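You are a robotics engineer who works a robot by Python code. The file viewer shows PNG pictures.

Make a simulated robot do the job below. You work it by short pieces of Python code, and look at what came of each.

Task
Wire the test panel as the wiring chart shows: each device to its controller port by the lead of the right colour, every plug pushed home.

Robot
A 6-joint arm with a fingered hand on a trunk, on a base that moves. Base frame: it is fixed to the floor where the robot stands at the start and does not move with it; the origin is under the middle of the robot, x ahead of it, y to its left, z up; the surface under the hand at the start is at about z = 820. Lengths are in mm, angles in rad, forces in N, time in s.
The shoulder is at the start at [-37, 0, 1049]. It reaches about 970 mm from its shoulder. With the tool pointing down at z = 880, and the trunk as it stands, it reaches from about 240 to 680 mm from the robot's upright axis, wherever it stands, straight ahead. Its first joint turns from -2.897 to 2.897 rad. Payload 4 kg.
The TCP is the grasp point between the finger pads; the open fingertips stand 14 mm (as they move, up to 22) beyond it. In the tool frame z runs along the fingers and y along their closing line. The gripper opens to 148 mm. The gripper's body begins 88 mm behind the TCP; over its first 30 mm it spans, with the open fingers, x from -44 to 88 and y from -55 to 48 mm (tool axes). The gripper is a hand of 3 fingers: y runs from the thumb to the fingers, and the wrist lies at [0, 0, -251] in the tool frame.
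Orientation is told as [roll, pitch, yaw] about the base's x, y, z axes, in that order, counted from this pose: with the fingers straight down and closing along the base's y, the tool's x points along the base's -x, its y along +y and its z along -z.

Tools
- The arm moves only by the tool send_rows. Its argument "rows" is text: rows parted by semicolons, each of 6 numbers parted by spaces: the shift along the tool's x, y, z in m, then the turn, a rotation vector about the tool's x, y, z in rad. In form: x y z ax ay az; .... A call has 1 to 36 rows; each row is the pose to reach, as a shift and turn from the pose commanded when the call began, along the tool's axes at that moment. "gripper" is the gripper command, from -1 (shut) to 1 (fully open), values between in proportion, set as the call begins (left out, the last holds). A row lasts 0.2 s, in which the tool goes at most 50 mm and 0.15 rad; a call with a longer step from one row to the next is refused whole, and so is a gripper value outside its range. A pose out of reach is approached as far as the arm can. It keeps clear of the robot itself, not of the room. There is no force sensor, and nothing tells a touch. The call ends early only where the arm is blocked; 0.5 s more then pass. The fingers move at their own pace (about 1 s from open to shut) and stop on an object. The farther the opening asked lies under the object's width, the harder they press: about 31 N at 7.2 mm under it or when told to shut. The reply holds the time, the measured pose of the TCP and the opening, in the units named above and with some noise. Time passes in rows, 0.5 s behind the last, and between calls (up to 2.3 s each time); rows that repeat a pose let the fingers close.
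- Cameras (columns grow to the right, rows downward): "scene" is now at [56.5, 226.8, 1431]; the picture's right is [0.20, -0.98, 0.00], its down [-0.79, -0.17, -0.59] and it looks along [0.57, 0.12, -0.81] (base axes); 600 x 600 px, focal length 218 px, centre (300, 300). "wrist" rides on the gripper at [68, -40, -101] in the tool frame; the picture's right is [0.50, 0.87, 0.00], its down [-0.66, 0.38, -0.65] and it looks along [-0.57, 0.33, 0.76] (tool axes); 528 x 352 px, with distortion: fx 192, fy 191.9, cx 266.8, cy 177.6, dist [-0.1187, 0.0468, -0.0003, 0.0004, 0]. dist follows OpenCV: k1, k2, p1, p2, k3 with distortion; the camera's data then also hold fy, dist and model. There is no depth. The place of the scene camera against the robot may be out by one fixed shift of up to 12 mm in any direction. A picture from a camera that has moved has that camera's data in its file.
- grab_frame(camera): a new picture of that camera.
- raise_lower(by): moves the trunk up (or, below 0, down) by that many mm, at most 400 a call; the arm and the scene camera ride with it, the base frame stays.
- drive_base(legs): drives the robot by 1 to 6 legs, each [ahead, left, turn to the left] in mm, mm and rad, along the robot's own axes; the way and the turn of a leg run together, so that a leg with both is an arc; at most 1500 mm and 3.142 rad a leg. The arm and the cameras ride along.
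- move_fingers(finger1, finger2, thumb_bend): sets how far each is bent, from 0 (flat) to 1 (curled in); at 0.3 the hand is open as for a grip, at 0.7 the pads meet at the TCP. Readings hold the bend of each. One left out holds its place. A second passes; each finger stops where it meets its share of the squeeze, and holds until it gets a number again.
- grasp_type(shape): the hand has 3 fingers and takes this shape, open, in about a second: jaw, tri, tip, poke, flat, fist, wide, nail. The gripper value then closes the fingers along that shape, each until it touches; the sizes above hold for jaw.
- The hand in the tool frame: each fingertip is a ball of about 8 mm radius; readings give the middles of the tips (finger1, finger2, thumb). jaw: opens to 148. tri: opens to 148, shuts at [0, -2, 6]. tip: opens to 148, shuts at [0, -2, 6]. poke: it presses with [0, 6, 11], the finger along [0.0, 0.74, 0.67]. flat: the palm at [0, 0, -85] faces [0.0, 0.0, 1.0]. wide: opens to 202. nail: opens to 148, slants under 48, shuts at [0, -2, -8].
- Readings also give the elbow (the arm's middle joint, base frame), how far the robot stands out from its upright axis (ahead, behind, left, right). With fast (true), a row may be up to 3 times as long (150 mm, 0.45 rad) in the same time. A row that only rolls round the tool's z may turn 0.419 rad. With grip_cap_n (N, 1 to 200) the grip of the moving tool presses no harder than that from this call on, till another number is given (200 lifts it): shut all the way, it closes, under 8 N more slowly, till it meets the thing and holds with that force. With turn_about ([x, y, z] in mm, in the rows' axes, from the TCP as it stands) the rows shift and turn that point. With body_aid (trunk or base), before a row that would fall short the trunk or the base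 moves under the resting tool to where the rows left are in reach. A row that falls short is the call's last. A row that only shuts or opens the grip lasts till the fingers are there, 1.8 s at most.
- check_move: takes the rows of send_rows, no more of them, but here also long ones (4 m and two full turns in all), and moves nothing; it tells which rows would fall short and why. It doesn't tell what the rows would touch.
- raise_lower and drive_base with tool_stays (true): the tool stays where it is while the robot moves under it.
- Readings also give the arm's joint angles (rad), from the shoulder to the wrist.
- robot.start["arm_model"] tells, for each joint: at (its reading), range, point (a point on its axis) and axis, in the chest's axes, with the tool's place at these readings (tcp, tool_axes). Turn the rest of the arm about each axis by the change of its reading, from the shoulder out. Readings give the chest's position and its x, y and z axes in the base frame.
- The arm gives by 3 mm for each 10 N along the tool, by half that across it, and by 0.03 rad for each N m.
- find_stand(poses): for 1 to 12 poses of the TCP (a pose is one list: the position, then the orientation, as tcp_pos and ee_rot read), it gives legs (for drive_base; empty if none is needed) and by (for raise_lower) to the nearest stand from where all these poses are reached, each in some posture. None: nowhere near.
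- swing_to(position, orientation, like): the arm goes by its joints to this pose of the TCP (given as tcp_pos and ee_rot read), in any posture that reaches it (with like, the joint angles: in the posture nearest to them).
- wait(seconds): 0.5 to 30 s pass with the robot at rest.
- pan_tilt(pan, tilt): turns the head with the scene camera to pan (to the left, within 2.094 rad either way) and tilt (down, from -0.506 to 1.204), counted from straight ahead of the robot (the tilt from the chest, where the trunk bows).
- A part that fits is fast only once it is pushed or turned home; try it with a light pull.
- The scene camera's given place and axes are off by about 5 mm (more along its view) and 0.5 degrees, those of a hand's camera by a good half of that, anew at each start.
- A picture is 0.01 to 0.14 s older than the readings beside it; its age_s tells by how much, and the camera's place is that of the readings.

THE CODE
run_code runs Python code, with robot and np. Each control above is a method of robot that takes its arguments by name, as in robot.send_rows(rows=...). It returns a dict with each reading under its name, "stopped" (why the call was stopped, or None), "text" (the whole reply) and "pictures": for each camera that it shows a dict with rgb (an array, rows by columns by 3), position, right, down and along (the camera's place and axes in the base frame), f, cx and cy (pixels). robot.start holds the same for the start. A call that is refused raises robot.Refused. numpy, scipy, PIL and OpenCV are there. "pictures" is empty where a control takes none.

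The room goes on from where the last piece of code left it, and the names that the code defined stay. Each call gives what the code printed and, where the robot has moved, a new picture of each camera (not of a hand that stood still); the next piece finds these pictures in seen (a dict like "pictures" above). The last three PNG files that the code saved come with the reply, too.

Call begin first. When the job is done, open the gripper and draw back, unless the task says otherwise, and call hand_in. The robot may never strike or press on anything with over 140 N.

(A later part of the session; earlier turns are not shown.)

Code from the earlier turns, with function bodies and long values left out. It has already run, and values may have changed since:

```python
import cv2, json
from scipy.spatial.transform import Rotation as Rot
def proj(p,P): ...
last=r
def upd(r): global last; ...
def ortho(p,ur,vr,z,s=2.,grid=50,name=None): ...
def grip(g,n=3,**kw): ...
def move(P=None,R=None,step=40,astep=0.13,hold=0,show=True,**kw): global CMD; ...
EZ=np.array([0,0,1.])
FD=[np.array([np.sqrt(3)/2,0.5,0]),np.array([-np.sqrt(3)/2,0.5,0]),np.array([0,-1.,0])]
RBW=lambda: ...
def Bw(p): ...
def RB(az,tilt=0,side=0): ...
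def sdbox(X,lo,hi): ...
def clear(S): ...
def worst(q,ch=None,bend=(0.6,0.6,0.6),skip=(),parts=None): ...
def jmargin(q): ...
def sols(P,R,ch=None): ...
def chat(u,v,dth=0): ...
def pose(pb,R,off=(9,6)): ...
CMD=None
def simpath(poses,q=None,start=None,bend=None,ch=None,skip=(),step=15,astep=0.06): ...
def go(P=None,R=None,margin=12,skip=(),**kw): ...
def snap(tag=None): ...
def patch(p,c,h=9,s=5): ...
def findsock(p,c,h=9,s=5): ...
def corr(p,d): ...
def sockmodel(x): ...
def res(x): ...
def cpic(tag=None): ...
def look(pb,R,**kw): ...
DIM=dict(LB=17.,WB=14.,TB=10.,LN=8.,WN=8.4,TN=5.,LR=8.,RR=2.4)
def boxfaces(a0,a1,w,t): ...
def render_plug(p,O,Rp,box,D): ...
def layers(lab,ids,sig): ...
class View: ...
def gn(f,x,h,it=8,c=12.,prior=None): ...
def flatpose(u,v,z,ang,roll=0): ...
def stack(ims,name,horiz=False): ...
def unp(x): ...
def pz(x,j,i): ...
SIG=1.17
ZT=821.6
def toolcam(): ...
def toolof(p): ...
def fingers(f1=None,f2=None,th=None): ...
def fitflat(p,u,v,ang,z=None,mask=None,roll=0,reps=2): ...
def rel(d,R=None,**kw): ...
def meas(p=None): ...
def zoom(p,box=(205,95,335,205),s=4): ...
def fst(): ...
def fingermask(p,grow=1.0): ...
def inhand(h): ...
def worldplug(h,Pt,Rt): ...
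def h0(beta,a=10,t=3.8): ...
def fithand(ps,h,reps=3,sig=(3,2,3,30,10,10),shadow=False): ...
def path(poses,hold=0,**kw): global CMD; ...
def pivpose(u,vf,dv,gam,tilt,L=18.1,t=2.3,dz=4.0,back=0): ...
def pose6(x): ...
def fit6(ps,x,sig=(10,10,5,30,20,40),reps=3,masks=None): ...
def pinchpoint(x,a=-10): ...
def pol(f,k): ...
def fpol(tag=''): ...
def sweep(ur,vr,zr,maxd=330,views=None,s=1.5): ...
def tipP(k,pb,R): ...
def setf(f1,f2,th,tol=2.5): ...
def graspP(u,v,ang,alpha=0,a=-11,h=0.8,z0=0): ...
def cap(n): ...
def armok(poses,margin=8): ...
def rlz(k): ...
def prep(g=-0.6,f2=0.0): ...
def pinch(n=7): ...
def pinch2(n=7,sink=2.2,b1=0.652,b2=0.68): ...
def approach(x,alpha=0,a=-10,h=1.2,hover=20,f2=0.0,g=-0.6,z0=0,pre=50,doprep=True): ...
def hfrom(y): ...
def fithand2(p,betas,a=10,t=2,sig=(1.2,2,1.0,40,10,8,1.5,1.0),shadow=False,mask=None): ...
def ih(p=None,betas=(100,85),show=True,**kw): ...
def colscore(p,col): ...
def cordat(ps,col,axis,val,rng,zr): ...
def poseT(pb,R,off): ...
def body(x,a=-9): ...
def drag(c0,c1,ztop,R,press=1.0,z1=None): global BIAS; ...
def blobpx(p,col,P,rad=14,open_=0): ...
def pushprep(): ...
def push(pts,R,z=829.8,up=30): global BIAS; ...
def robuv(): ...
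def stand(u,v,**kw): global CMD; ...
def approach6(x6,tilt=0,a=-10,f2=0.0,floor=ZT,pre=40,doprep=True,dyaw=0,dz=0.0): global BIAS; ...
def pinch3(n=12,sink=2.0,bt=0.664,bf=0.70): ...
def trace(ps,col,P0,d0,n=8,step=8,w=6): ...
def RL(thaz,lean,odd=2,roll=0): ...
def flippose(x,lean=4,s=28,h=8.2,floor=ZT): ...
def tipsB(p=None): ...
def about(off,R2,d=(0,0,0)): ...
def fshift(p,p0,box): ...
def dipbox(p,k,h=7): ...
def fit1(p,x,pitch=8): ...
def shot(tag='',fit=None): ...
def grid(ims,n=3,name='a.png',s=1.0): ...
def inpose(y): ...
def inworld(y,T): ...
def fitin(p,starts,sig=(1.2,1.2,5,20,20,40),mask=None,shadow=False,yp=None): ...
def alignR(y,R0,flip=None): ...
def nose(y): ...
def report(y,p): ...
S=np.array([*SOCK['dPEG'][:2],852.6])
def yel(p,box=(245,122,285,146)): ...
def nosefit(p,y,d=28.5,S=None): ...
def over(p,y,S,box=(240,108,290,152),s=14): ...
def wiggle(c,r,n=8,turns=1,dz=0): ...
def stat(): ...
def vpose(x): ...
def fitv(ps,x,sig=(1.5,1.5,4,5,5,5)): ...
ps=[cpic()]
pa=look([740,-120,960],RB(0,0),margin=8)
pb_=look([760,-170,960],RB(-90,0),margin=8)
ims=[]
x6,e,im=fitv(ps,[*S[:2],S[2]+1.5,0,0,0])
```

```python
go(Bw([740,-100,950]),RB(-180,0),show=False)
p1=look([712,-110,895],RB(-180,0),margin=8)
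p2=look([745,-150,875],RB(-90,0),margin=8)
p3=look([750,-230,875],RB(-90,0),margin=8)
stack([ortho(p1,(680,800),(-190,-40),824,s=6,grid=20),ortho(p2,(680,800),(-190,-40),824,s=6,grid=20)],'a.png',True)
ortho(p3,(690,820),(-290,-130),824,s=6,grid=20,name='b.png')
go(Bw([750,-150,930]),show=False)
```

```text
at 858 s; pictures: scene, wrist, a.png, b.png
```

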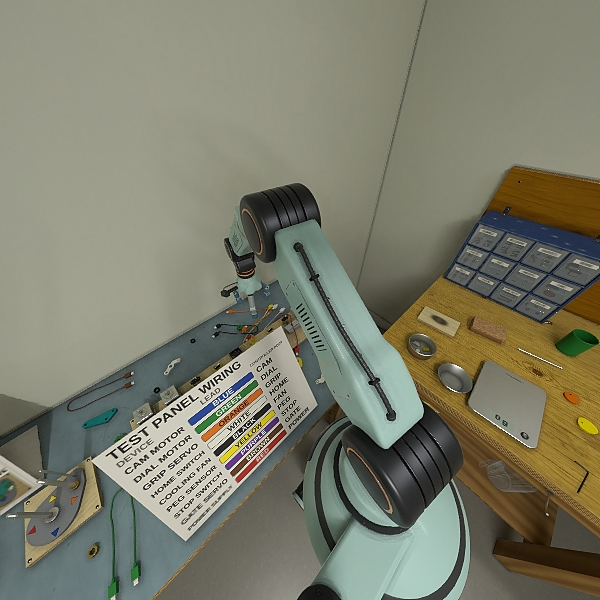

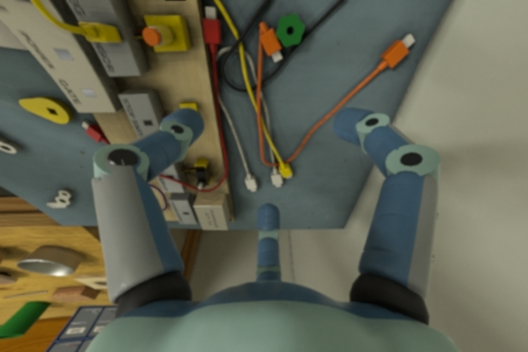

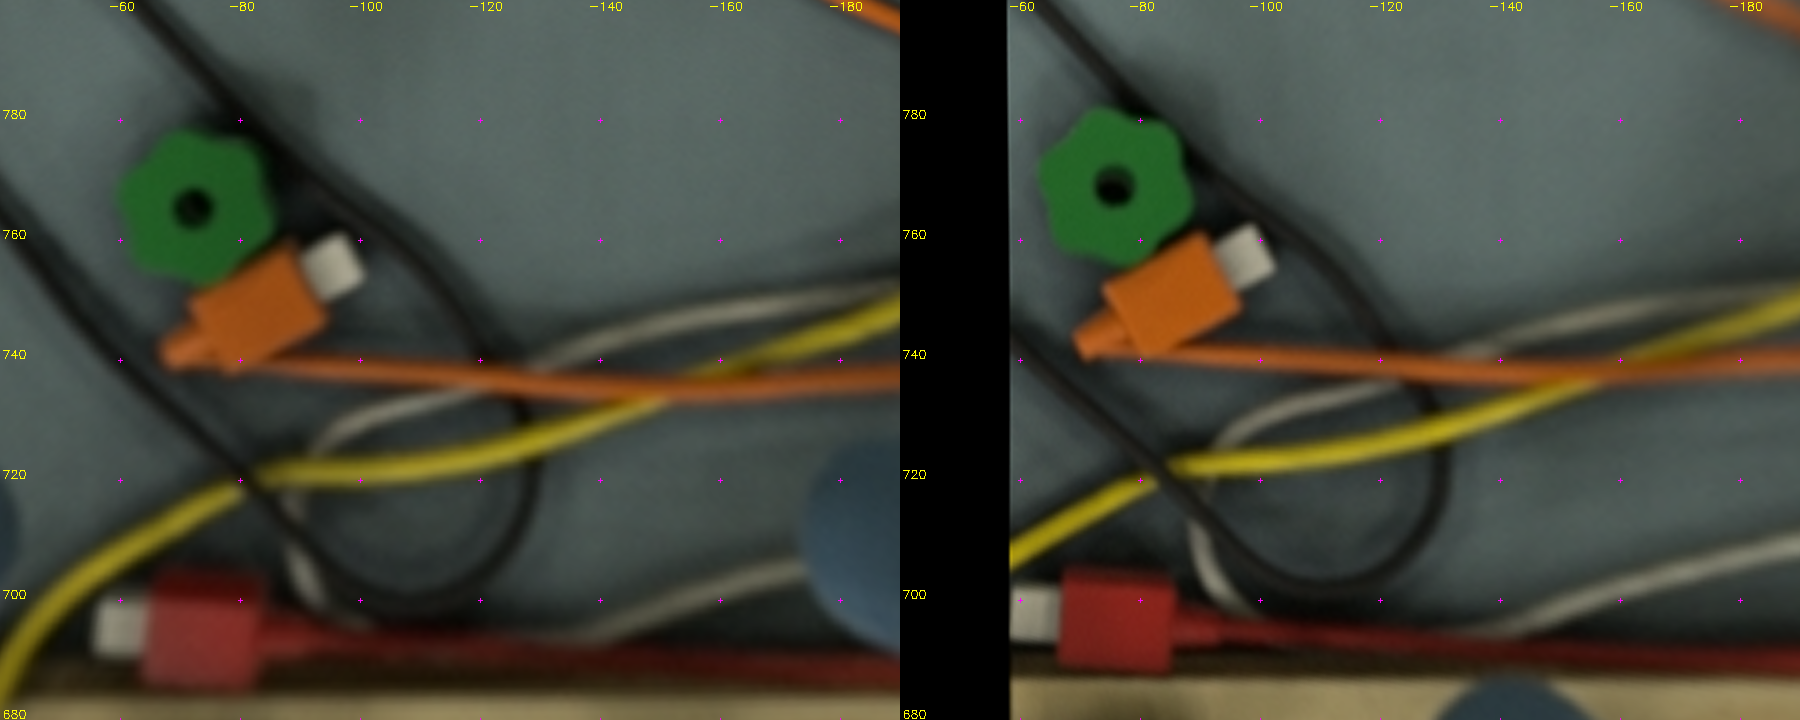

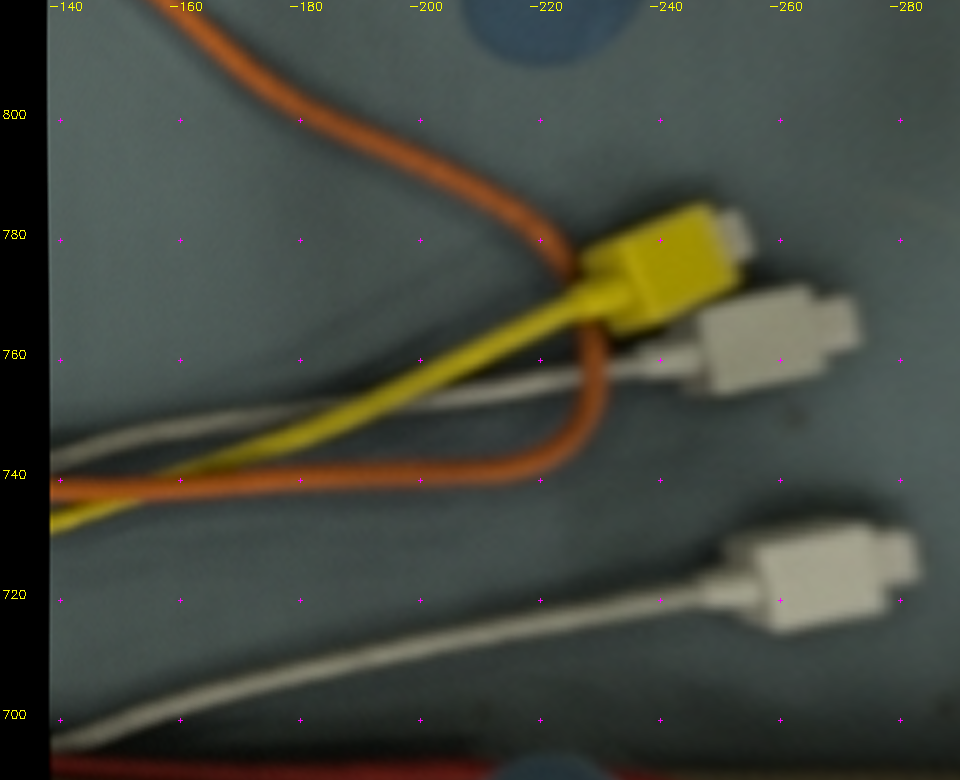

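```python
def fingermask(p,grow=1.0):
    Pt,Rt=toolof(p); m=np.ones(p['rgb'].shape[:2],np.uint8)
    for k in (0,1,2):
        f=np.array(p['r']['fingertips'][k]); d=FD[k]; r=f@d; tip=d*r+EZ*6; dip=d*(r+17)+EZ*-5
        for t,rad in ((0,8.0),(0.25,9.5),(0.5,10.5),(1,11),(1.7,11)) if k!=1 else ((0,8),(0.5,8.5),(1,9)):
            X=Pt+Rt@(tip+(dip-tip)*t); q=proj(p,X); cv2.circle(m,(int(q[0]*16),int(q[1]*16)),int(16*(192*rad/np.linalg.norm(X-p['position'])+grow)),0,-1,8,4)
    return m>0
def bend_r(r): return float(np.interp(-r,[-82,-36,-17,-8.0],[0.3,0.55,0.65,0.70]))
def setodd(k,bo,bp):
    b=[bp,bp,bp]; b[k]=bo; return fingers(*b)
def dirv(a): return np.array([np.cos(np.radians(a)),np.sin(np.radians(a)),0])
def flipP(x6,k,s=28,a=7.3,hp=8.6,ho=10.3,floor=ZT):
    """tool pose and odd finger's bend"""
    D=s+a; lean=np.degrees(np.arctan2(ho-hp,D)); R=RL(x6[3],lean,k)
    pb=np.array([x6[0],x6[1],floor+hp])-dirv(x6[3])*s
    return poseT(pb,R,-FD[k]*4.7+EZ*6),R,bend_r(D-4.7),lean
x6,e,im=fit6([p3,p2],[779,-246,826,-64,8,0],sig=(4,4,1,10,10,10)); print(x6,e); stack(im,'b.png')
K=2; P,R,bo,lean=flipP(x6,K,s=30,hp=11.3); print(bo,lean)
go(Bw([770,-220,930]),RB(0,0),show=False)
go(P+[0,0,60],R,show=False); grip(-0.6,3,grip_cap_n=200); setodd(K,bo,0.662)
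go(P+[0,0,30],R,hold=2,show=False,margin=5); p=cpic()
x6,e,im=fit6([p,p3],x6,sig=(3,3,1,10,10,10)); print(x6,e); stack([zoom(p,(195,85,345,215),6)]+im,'a.png')
```

```text
[ 777.5 -244.4  827.3  -65.1   11.     2.7] 12.879051687482322
0.5678947368421053 -1.535712015404308
[ 777.2 -243.2  828.9  -66.4   13.6    0.8] 15.508191893890531
at 867 s; pictures: scene, wrist, b.png, a.png
```

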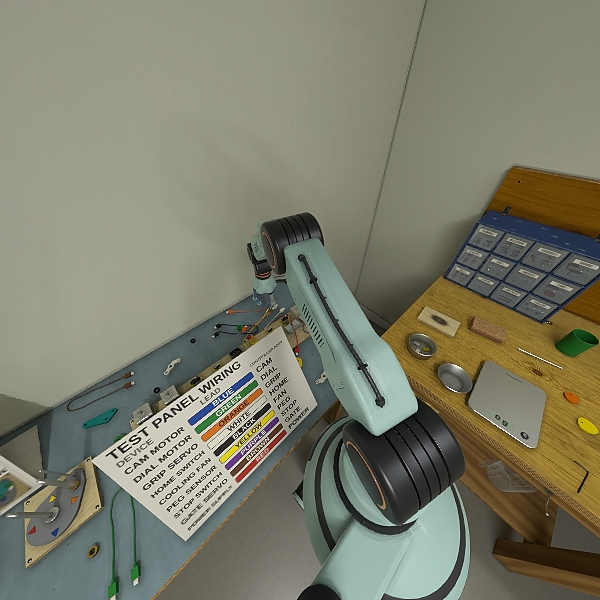

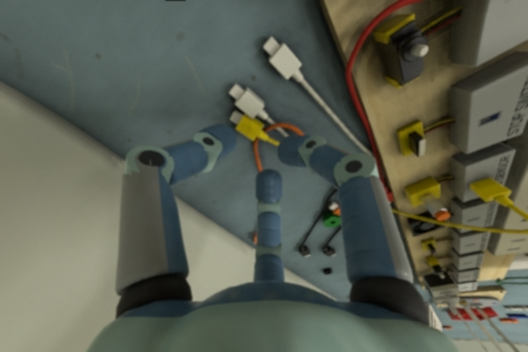

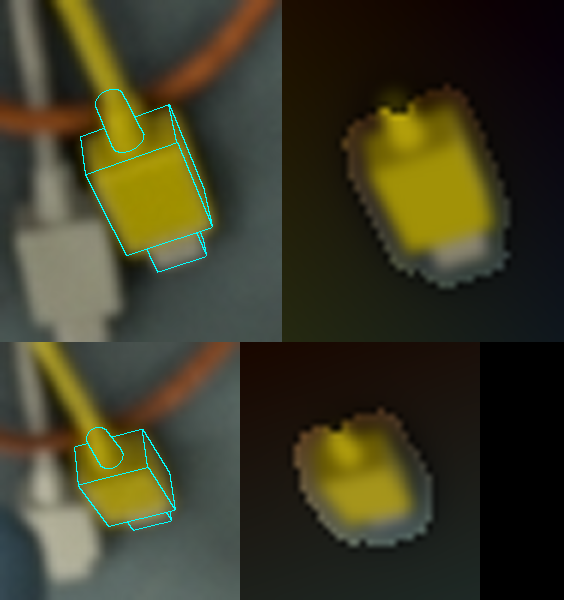

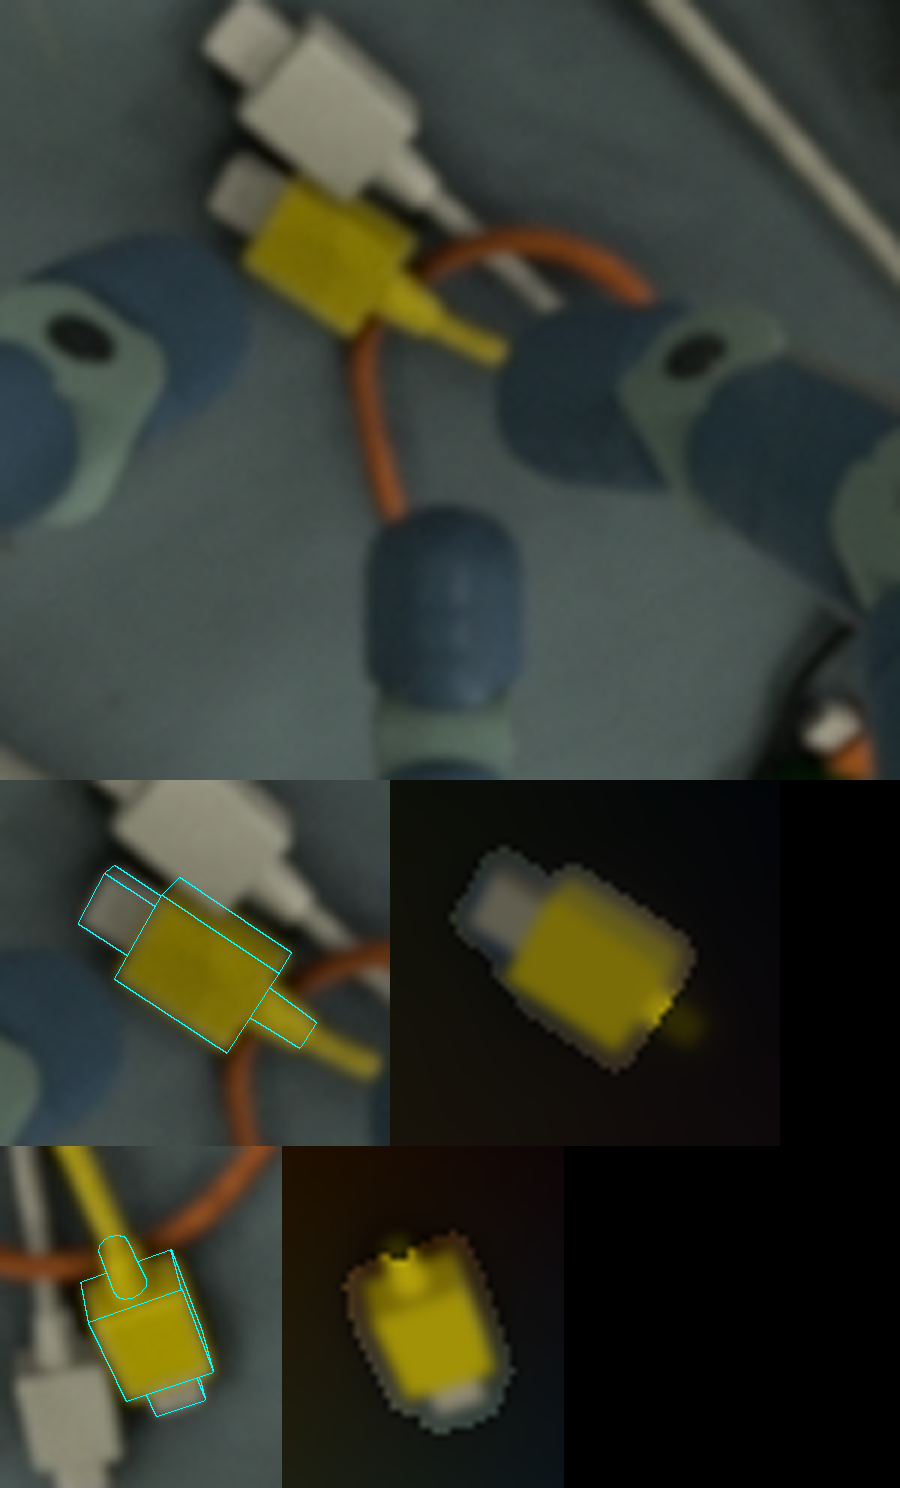

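```python
x6,e,im=fit6([p,p3],[777.5,-245,ZT+4.4,-65,11,0],sig=(3,3,0.1,10,10,5)); print(x6,e)
P,R,bo,lean=flipP(x6,K,s=28.6,a=8.7,hp=11.3)
Pt,Rt=toolof(p); d=P-Pt; d[2]=P[2]-meas(p)[0][2]
rel(d+[0,0,6],R,step=10,hold=2,show=False); ims=[]
def shot(tag='',fit=None,floor=ZT):
    p=cpic(); ims.append(zoom(p,(210,105,320,195),5)); s=''
    if fit is not None: s=np.round(fit6([p],[*fit[:2],floor+4.4,fit[3],14,0],sig=(3,3,.3,5,15,2),reps=2)[0],1)
    print(tag,np.round(tipsB(p)[:,2]-floor,1),last['bend'],s); return p
p=shot('hover',x6); print(tipsB(p)); dz=P[2]-meas(p)[0][2]
rel([0,0,dz-0.3],step=1.5,hold=2,show=False); p=shot('down',x6)
dn=Bw(dirv(x6[3]))
for i in range(4):
    rel(dn*0.8+[0,0,-0.2],hold=1,show=False); shot('fw',x6)
grid(ims,3)
```

```text
[ 776.3 -242.4  826.6  -67.8   19.5   -0.1] 18.15733373697406
hover [18.5 18.9 16.8] [0.66, 0.66, 0.56] [ 776.3 -242.5  826.1  -70.5   19.6   -1.7]
[[ 752.4 -218.4  840.1]
 [ 778.6 -208.6  840.5]
 [ 780.8 -252.5  838.4]]
down [11.6 12.7 10.5] [0.66, 0.66, 0.56] [ 777.5 -241.8  825.3  -75.1   13.2    5.5]
fw [11.1 11.2  9. ] [0.66, 0.66, 0.56] [ 776.9 -242.5  826.2  -77.1   10.1   12.3]
fw [12.2 12.3 10.2] [0.66, 0.66, 0.56] [ 777.5 -243.3  825.5  -75.2   13.7    9.8]
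fw [11.3 11.4  9.3] [0.66, 0.66, 0.56] [ 778.1 -243.9  825.8  -77.2   11.2    8.3]
fw [11.7 11.7  9.7] [0.66, 0.66, 0.56] [ 778.2 -243.7  826.1  -76.4   14.5    6.1]
at 872 s; pictures: scene, wrist, a.png
```

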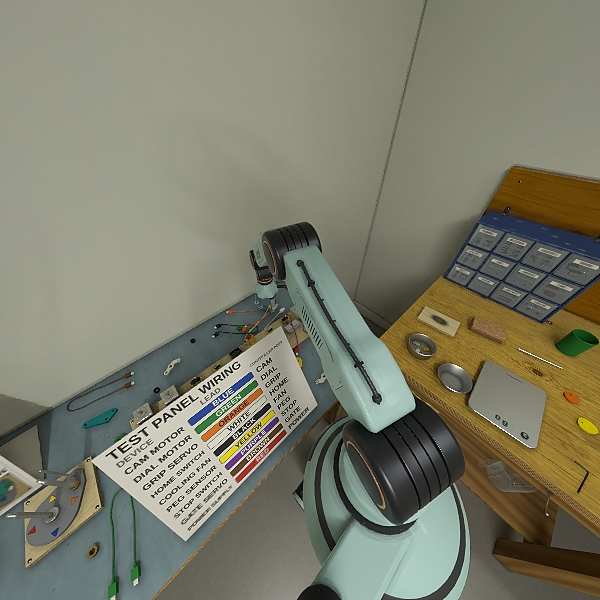

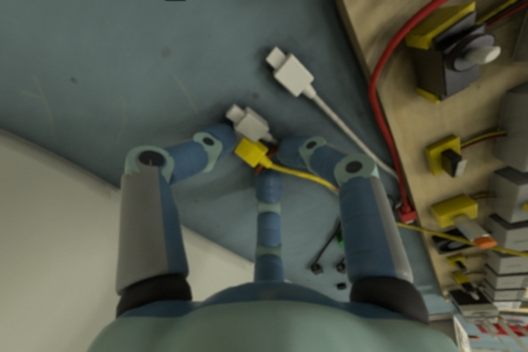

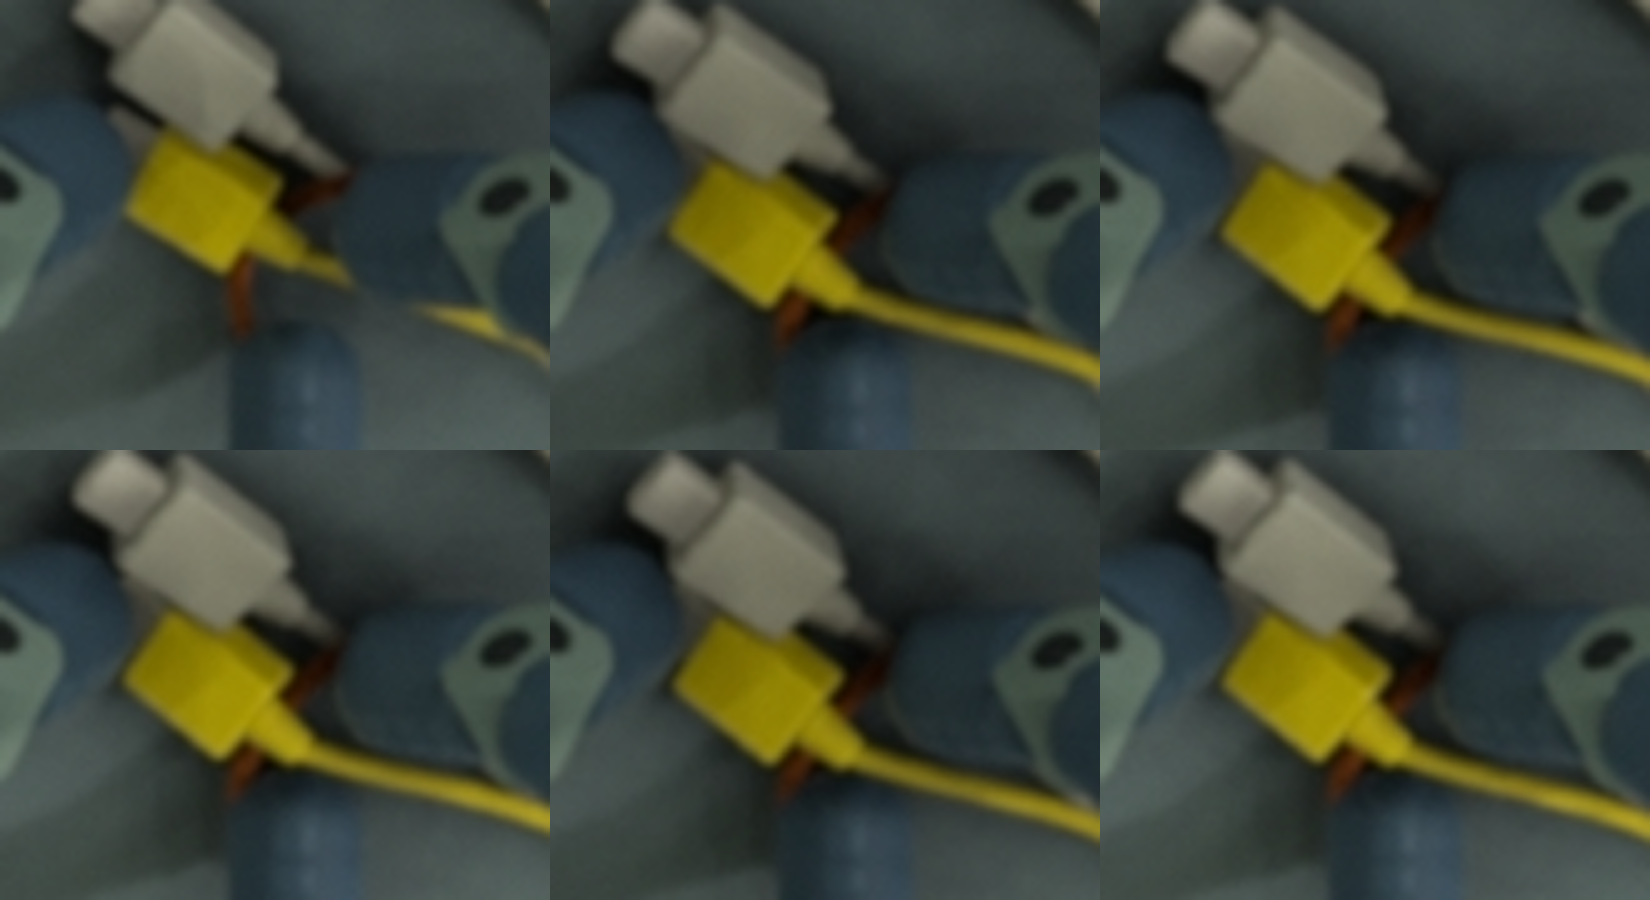

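```python
rel([0,0,25],step=6,show=False); grip(0.0,2)
go(Bw([740,-150,960]),RB(0,0),show=False)
pa=look([690,-60,950],RB(-60,0),margin=8)
pb_=look([680,-50,950],RB(-135,0),margin=8)
pc=look([680,-40,945],RB(-195,0),margin=8)
tr=trace([pa,pb_,pc],'yellow',[621,-72,886],[0,0.4,1],n=20,step=8,w=6); print(np.round(tr,1))
def drawtr(p,tr,s=3,box=(120,10,420,260)):
    im=zoom(p,box,s).copy()
    for t in tr: q=(proj(p,Bw(t[:3]))-box[:2]+.5)*s; cv2.circle(im,tuple(q.astype(int)),2,(255,0,255),-1)
    return im
stack([drawtr(p,tr,2) for p in (pa,pb_,pc)],'a.png',True)
```

```text
[[621.4 -71.2 885.7   3.    1. ]
 [622.9 -68.8 893.3   3.    0.7]
 [624.8 -61.9 899.2   3.    0.5]
 [630.5 -54.6 903.    3.    0.7]
 [633.3 -50.9 910.    3.    0.2]
 [640.  -47.4 914.8   3.    0.2]
 [649.5 -47.1 918.5   3.    0.4]
 [656.7 -46.5 922.4   3.    0.9]
 [663.9 -45.3 925.8   3.    1. ]
 [668.9 -44.3 933.3   3.    0.3]
 [673.2 -43.5 940.5   3.    0.1]
 [678.4 -44.1 946.7   3.    0.1]
 [686.6 -47.5 950.4   3.    0.2]
 [693.  -47.9 955.3   3.    0.1]
 [699.2 -48.5 960.3   3.    0.1]
 [704.4 -51.2 966.3   3.    0.2]
 [709.8 -50.1 972.8   3.    0.3]
 [713.6 -50.6 980.2   3.    0.3]
 [717.6 -51.5 987.2   3.    0.1]
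 [717.4 -52.7 996.7   3.    0.2]]
at 883 s; pictures: scene, wrist, a.png
```

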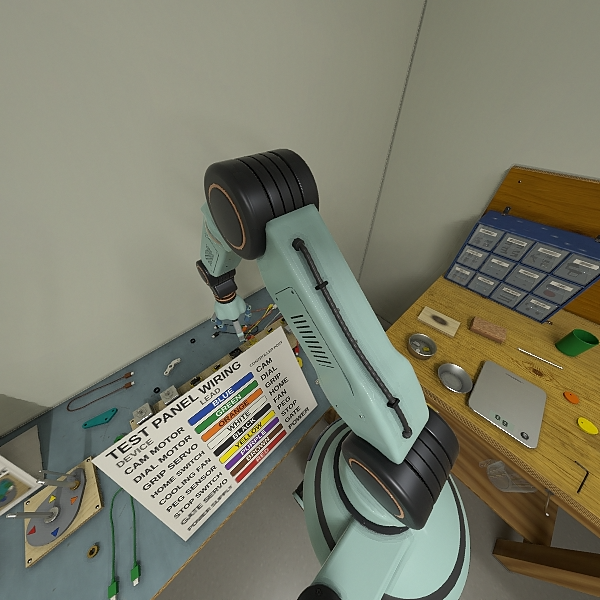

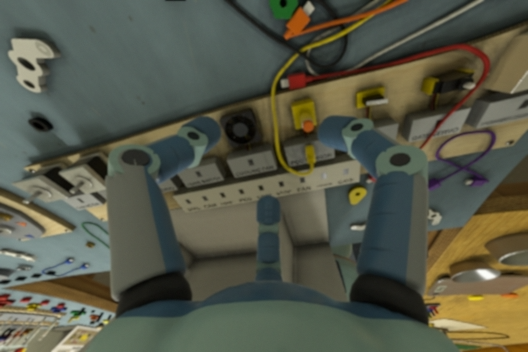

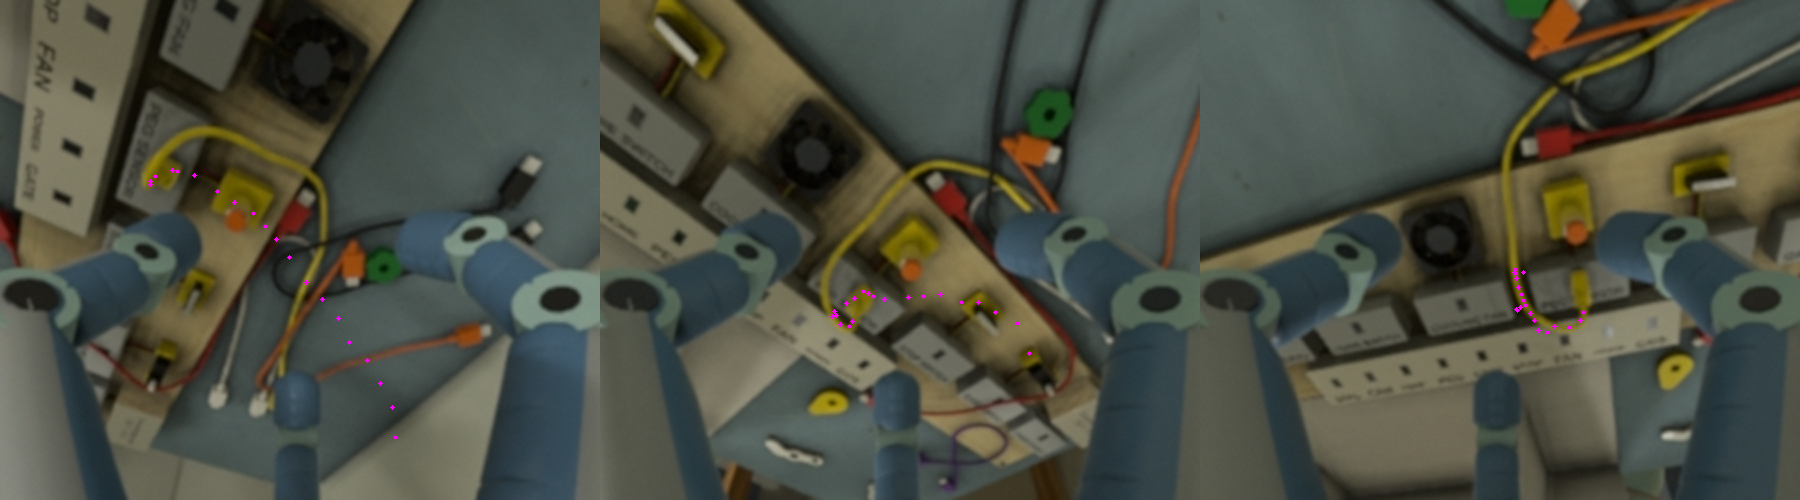

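```python
pts=[]
for u in (630,640,650,660,670,680,690):
    r=cordat([pa,pb_,pc],'yellow',0,u,(-52,-15),(835,905)); print(r)
```

```text
(array([630., -44., 886.]), 0.82)
(array([640. , -41.5, 866.5]), 0.93)
(array([650., -39., 875.]), 0.99)
(array([660. , -41. , 866.5]), 0.94)
(array([670. , -42.5, 860. ]), 0.8)
(array([680. , -43.5, 848.5]), 0.73)
(array([690. , -46.5, 835. ]), 0.87)
at 883 s; pictures: none, as the robot has not moved
```

```python
K=0; R=RL(-22,8,K); c=np.array([667,-42,860.5])
grip(-0.65,3,grip_cap_n=200); print(last['bend'])
P=poseT(c,R,[0,0,6]); go(P+[0,0,60],R,hold=2,show=False); p=cpic(); BIAS=meas(p)[0]-CMD[0]
print(simpath([(P,R)]))
ims=[]; 
move(P+[0,0,20]-BIAS,R,step=10,hold=1,show=False); ims.append(zoom(cpic(),(200,95,340,215),4))
move(P-BIAS,R,step=5,hold=2,show=False); p=cpic(); ims.append(zoom(p,(200,95,340,215),4)); print(tipsB(p))
cap(10); setodd(K,0.64,0.70); ims.append(zoom(cpic(),(200,95,340,215),4)); print(last['fingertips'])
grid(ims,3)
```

```text
[0.64, 0.64, 0.63]
{'ok': np.True_, 'why': '', 'q': array([-0. ,  0.7,  0. ,  1.9, -0.2,  0.3,  1.6]), 'clear': (4.1, 'fan', 'tip'), 'jm': np.float64(0.64), 'dq': np.float64(0.03)}
[[686.7 -49.9 863.4]
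 [651.4 -54.3 858.8]
 [664.5 -20.4 859.5]]
[[15.5, 9.8, 6.7], [-10.1, 5.7, 7.2], [0.5, -9.8, 5.8]]
at 892 s; pictures: scene, wrist, a.png
```

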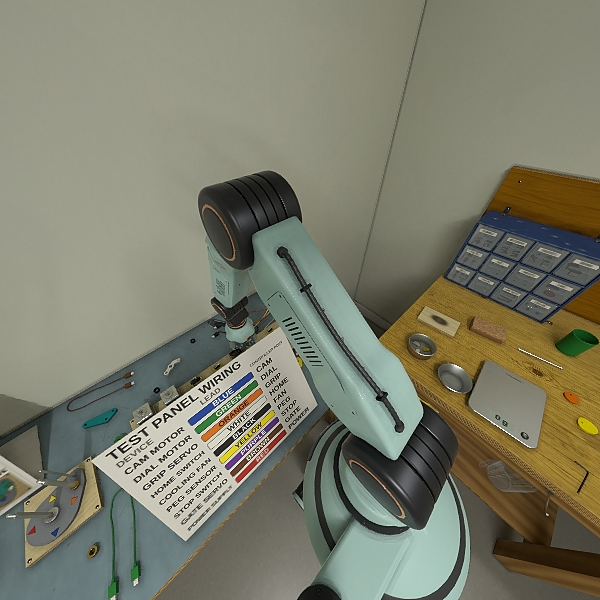

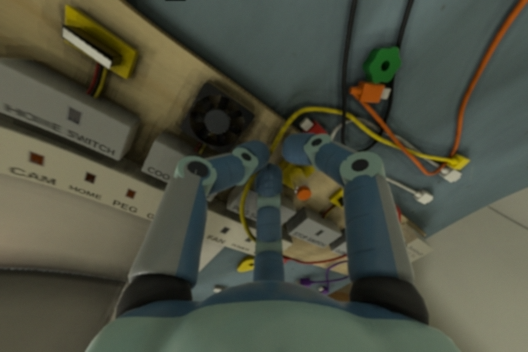

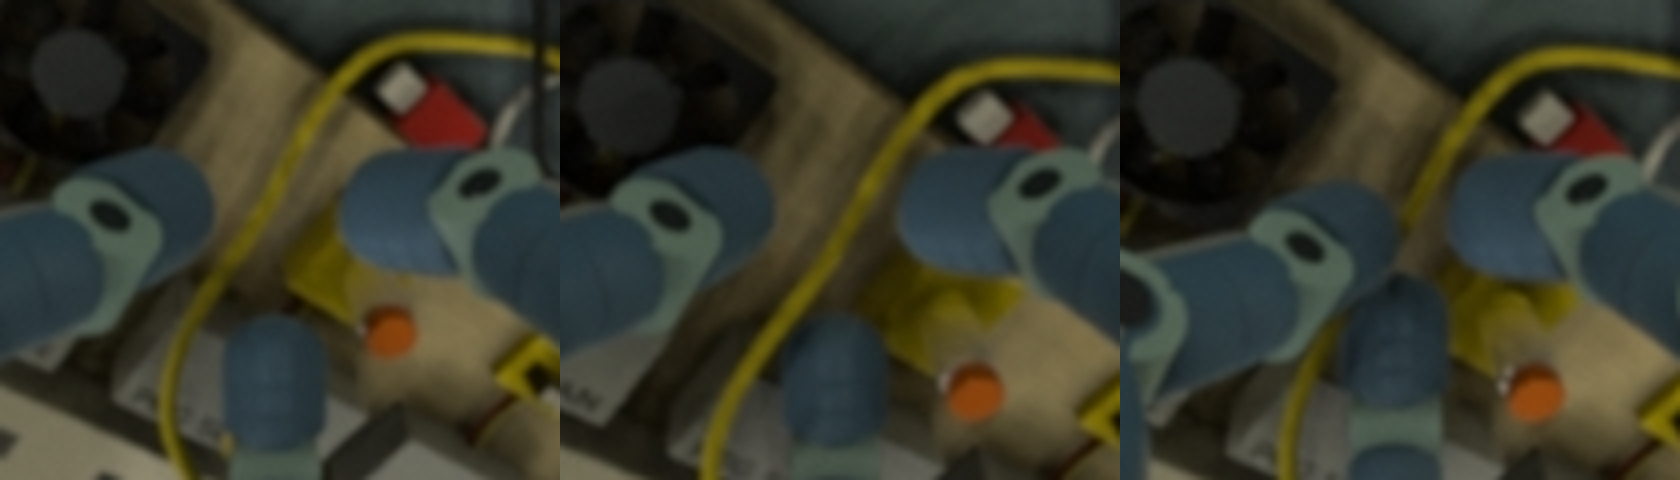

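```python
setodd(K,0.635,0.645); ims=[zoom(cpic(),(200,95,340,215),4)]
rel(Bw([-5,1,-3]),step=3,hold=1,show=False); p=cpic(); ims.append(zoom(p,(200,95,340,215),4)); print(tipsB(p))
for u in (650,660,670): print(cordat([pa,pc,p],'yellow',0,u,(-52,-15),(835,905)))
setodd(K,0.64,0.70); upd(robot.wait(seconds=0.5)); ims.append(zoom(cpic(),(200,95,340,215),4)); print(last['fingertips'])
grid(ims,3)
```

```text
[[682.2 -49.8 860.8]
 [647.4 -53.2 856.1]
 [660.9 -22.5 856.1]]
(array([650. , -38. , 880.5]), 0.98)
(array([660. , -40. , 873.5]), 0.91)
(array([670. , -42.5, 863.5]), 0.71)
[[16.2, 9.4, 6.0], [-7.7, 5.6, 6.0], [0.3, -8.0, 5.7]]
at 895 s; pictures: scene, wrist, a.png
```

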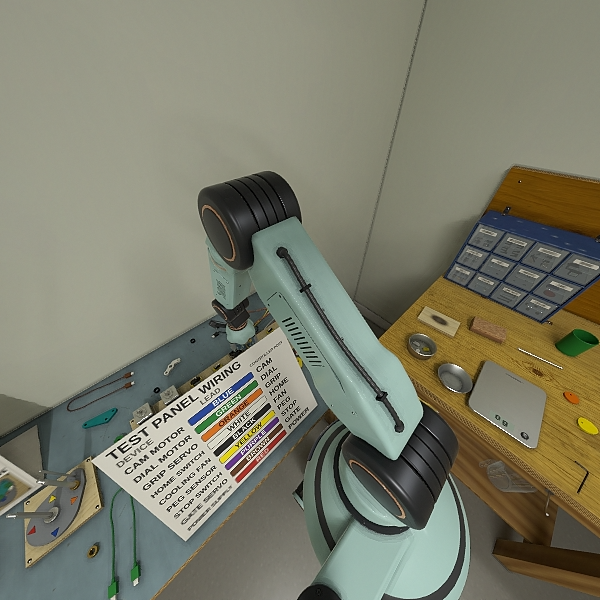

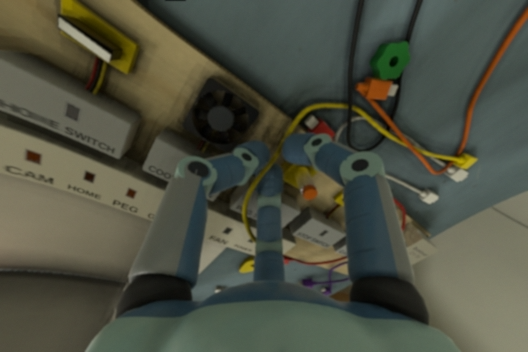

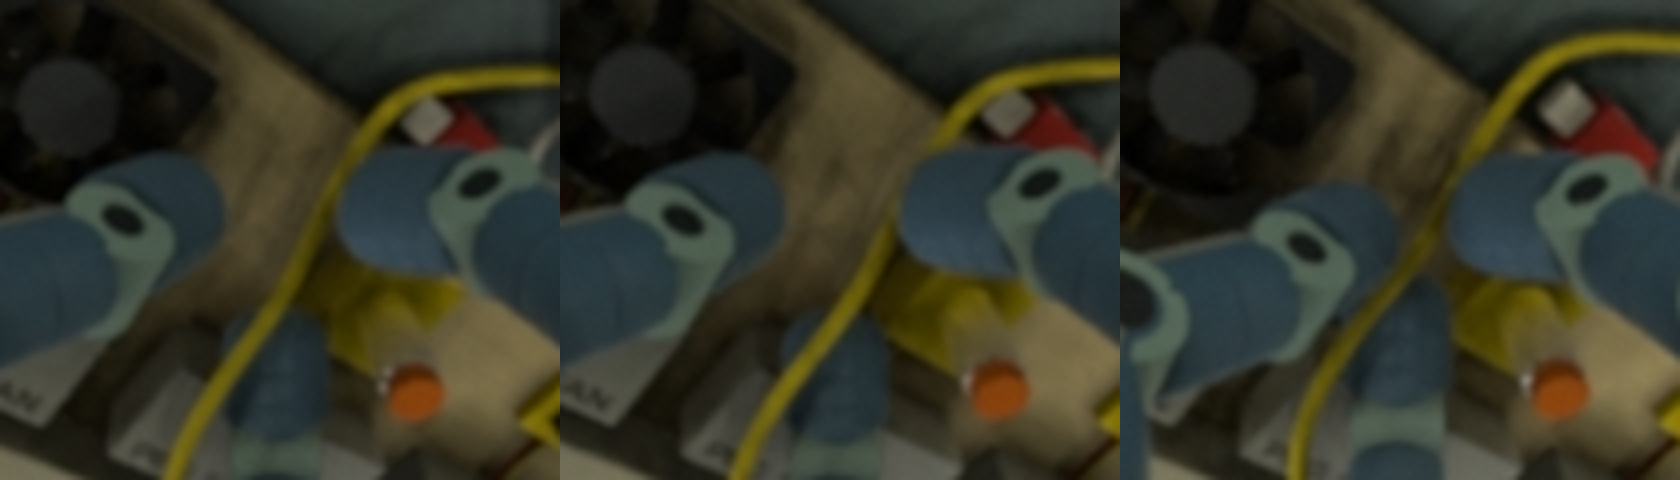

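```python
fingers(0.678,None,None); print(last['fingertips']); ims=[]
A=np.array([621,-75.7,880])
def slide(c,step=8,lean=8):
    c=np.array(c,float); az=np.degrees(np.arctan2(*(c-A)[1::-1])); R=RL(az,lean,K)
    go(poseT(c,R,[0,0,6]),R,step=step,astep=0.06,hold=1,show=False,margin=3); p=cpic()
    print(c,round(np.linalg.norm(c-A)),np.round(meas(p)[0]-CMD[0],1),last['fingertips']); ims.append(cv2.resize(p['rgb'][0:290,100:450],None,fx=1.8,fy=1.8,interpolation=cv2.INTER_CUBIC)); return p
R=CMD[1]; rel(Bw([8,-2,28]),step=5,show=False)
slide([695,-62,915]); slide([720,-95,940]); slide([742,-135,960])
grid(ims,3)
```

```text
[[12.4, 7.2, 6.8], [-7.7, 5.6, 6.0], [0.3, -8.0, 5.7]]
[695. -62. 915.] 83 [-0.   0.5  0.4] [[12.2, 6.9, 7.6], [-9.4, 4.0, 6.2], [0.0, -9.2, 5.9]]
[720. -95. 940.] 117 [0.1 2.3 0.7] [[12.1, 7.3, 5.9], [-8.3, 4.7, 5.7], [0.1, -8.0, 6.4]]
[ 742. -135.  960.] 157 [-0.2  2.7  1.8] [[12.1, 7.3, 5.9], [-8.3, 4.7, 5.7], [0.1, -8.0, 6.4]]
at 904 s; pictures: scene, wrist, a.png
```

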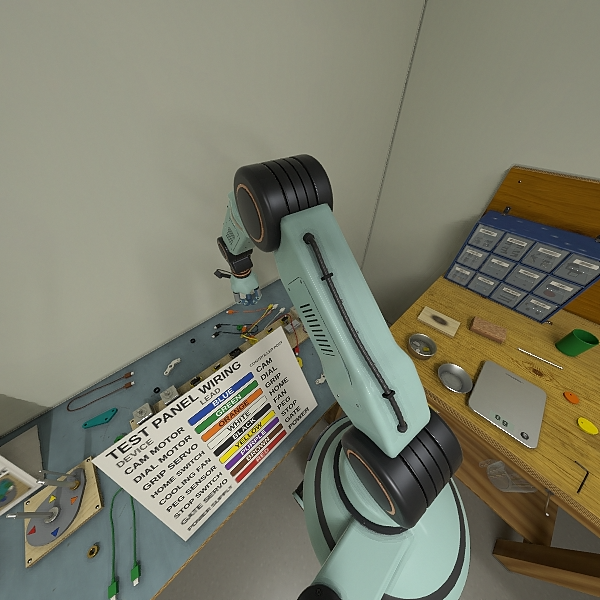

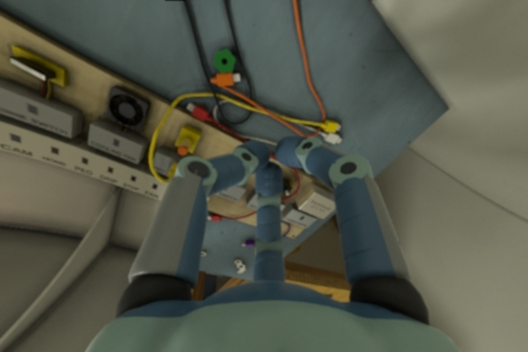

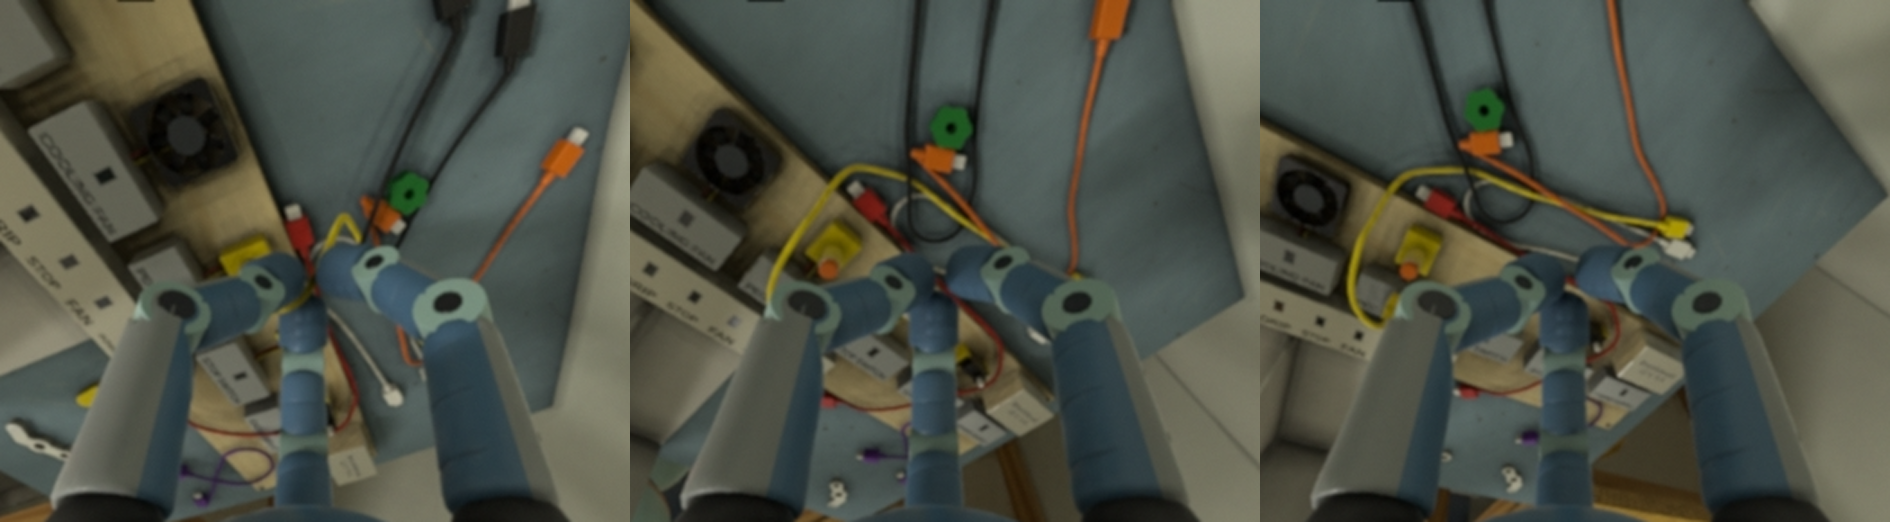

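```python
grip(-0.65,3,grip_cap_n=200)
go(Bw([790,-170,950]),RB(-70,0),show=False)
R=RL(-150,-15,2)
go(tipP(2,[815,-162,880],R),R,hold=2,show=False); p=cpic(); BIAS=meas(p)[0]-CMD[0]
c,sc=cordat([p],'orange','v',-162,(790,840),(823.2,823.6)); print(c,sc)
print(simpath([(tipP(2,[*c[:2],ZT+9],R),R)]))
ims=[]
move(tipP(2,[*c[:2],ZT+20],R),R,step=15,hold=2,show=False); p=cpic(); BIAS=meas(p)[0]-CMD[0]
c,sc=cordat([p],'orange','v',-150,(790,850),(823.2,823.6)); c2,_=cordat([p],'orange','v',-140,(790,850),(823.2,823.6)); print(c,c2)
c=c+(c-c2)*1.2
move(tipP(2,[*c[:2],ZT+9.3],R),R,step=4,hold=2,show=False); p=cpic(); print(tipsB(p)); ims.append(p['rgb'])
d=Bw(dirv(-80))
rel(d*20,step=4,hold=1,show=False); p=cpic(); print(tipsB(p)[2]); ims.append(p['rgb'])
grid([cv2.resize(i,None,fx=1.8,fy=1.8) for i in ims],2)
```

```text
[ 813.  -162.   823.2] 0.58
{'ok': np.True_, 'why': '', 'q': array([ 0.2,  1.1,  0. ,  1.2,  0.3,  0.6, -1. ]), 'clear': (2.2, 'table', 'tip'), 'jm': np.float64(1.0), 'dq': np.float64(0.02)}
[ 824.5 -150.   823.2] [ 832.  -140.   823.2]
[[ 833.1 -132.6  838.4]
 [ 849.5 -163.3  838.9]
 [ 814.  -162.5  831.7]]
[ 819.1 -180.7  830.7]
at 913 s; pictures: scene, wrist, a.png
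```

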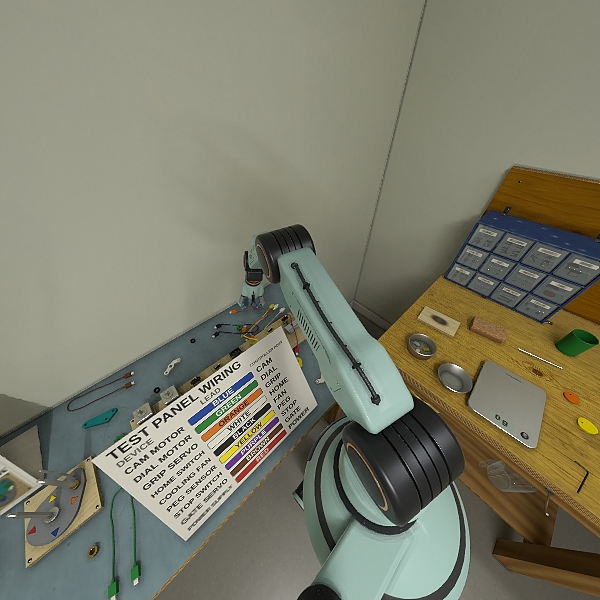

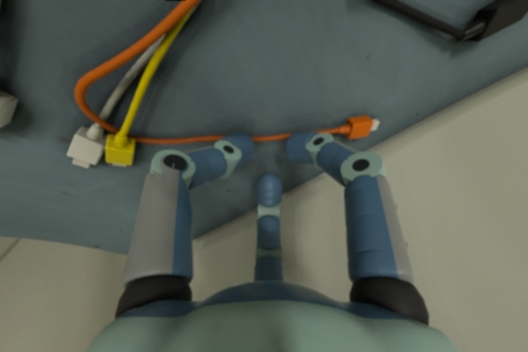

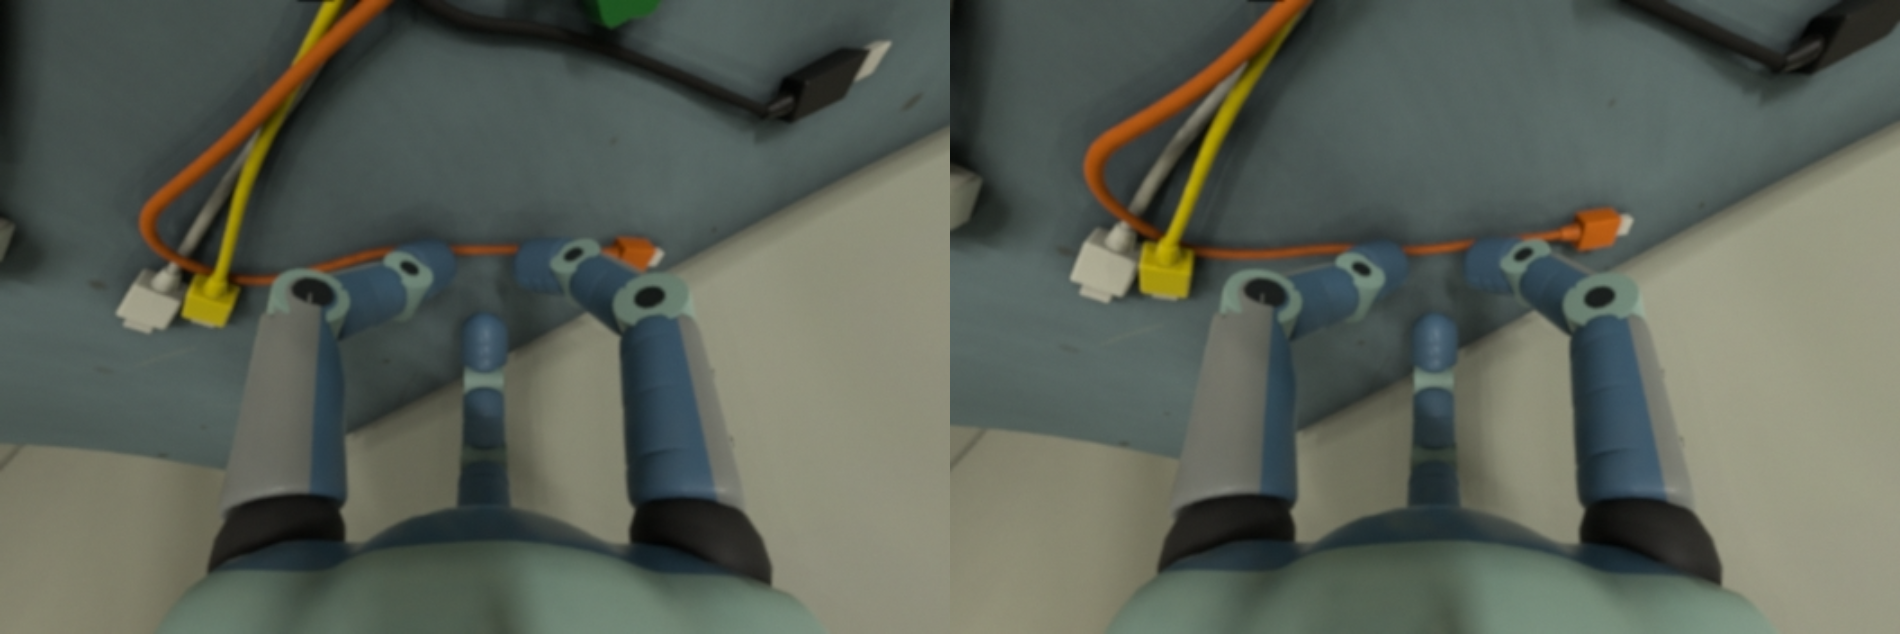

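```python
rel(Bw(dirv(-85))*45,step=4,hold=1,show=False); p=cpic(); print(tipsB(p)[2])
rel([0,0,40],step=10,show=False); grip(0,2)
p=look([815,-170,915],RB(-30,0),margin=5)
ortho(p,(700,900),(-300,-40),824,s=4,grid=20,name='a.png')
```

```text
[ 823.3 -226.   831.3]
at 919 s; pictures: scene, wrist, a.png
```

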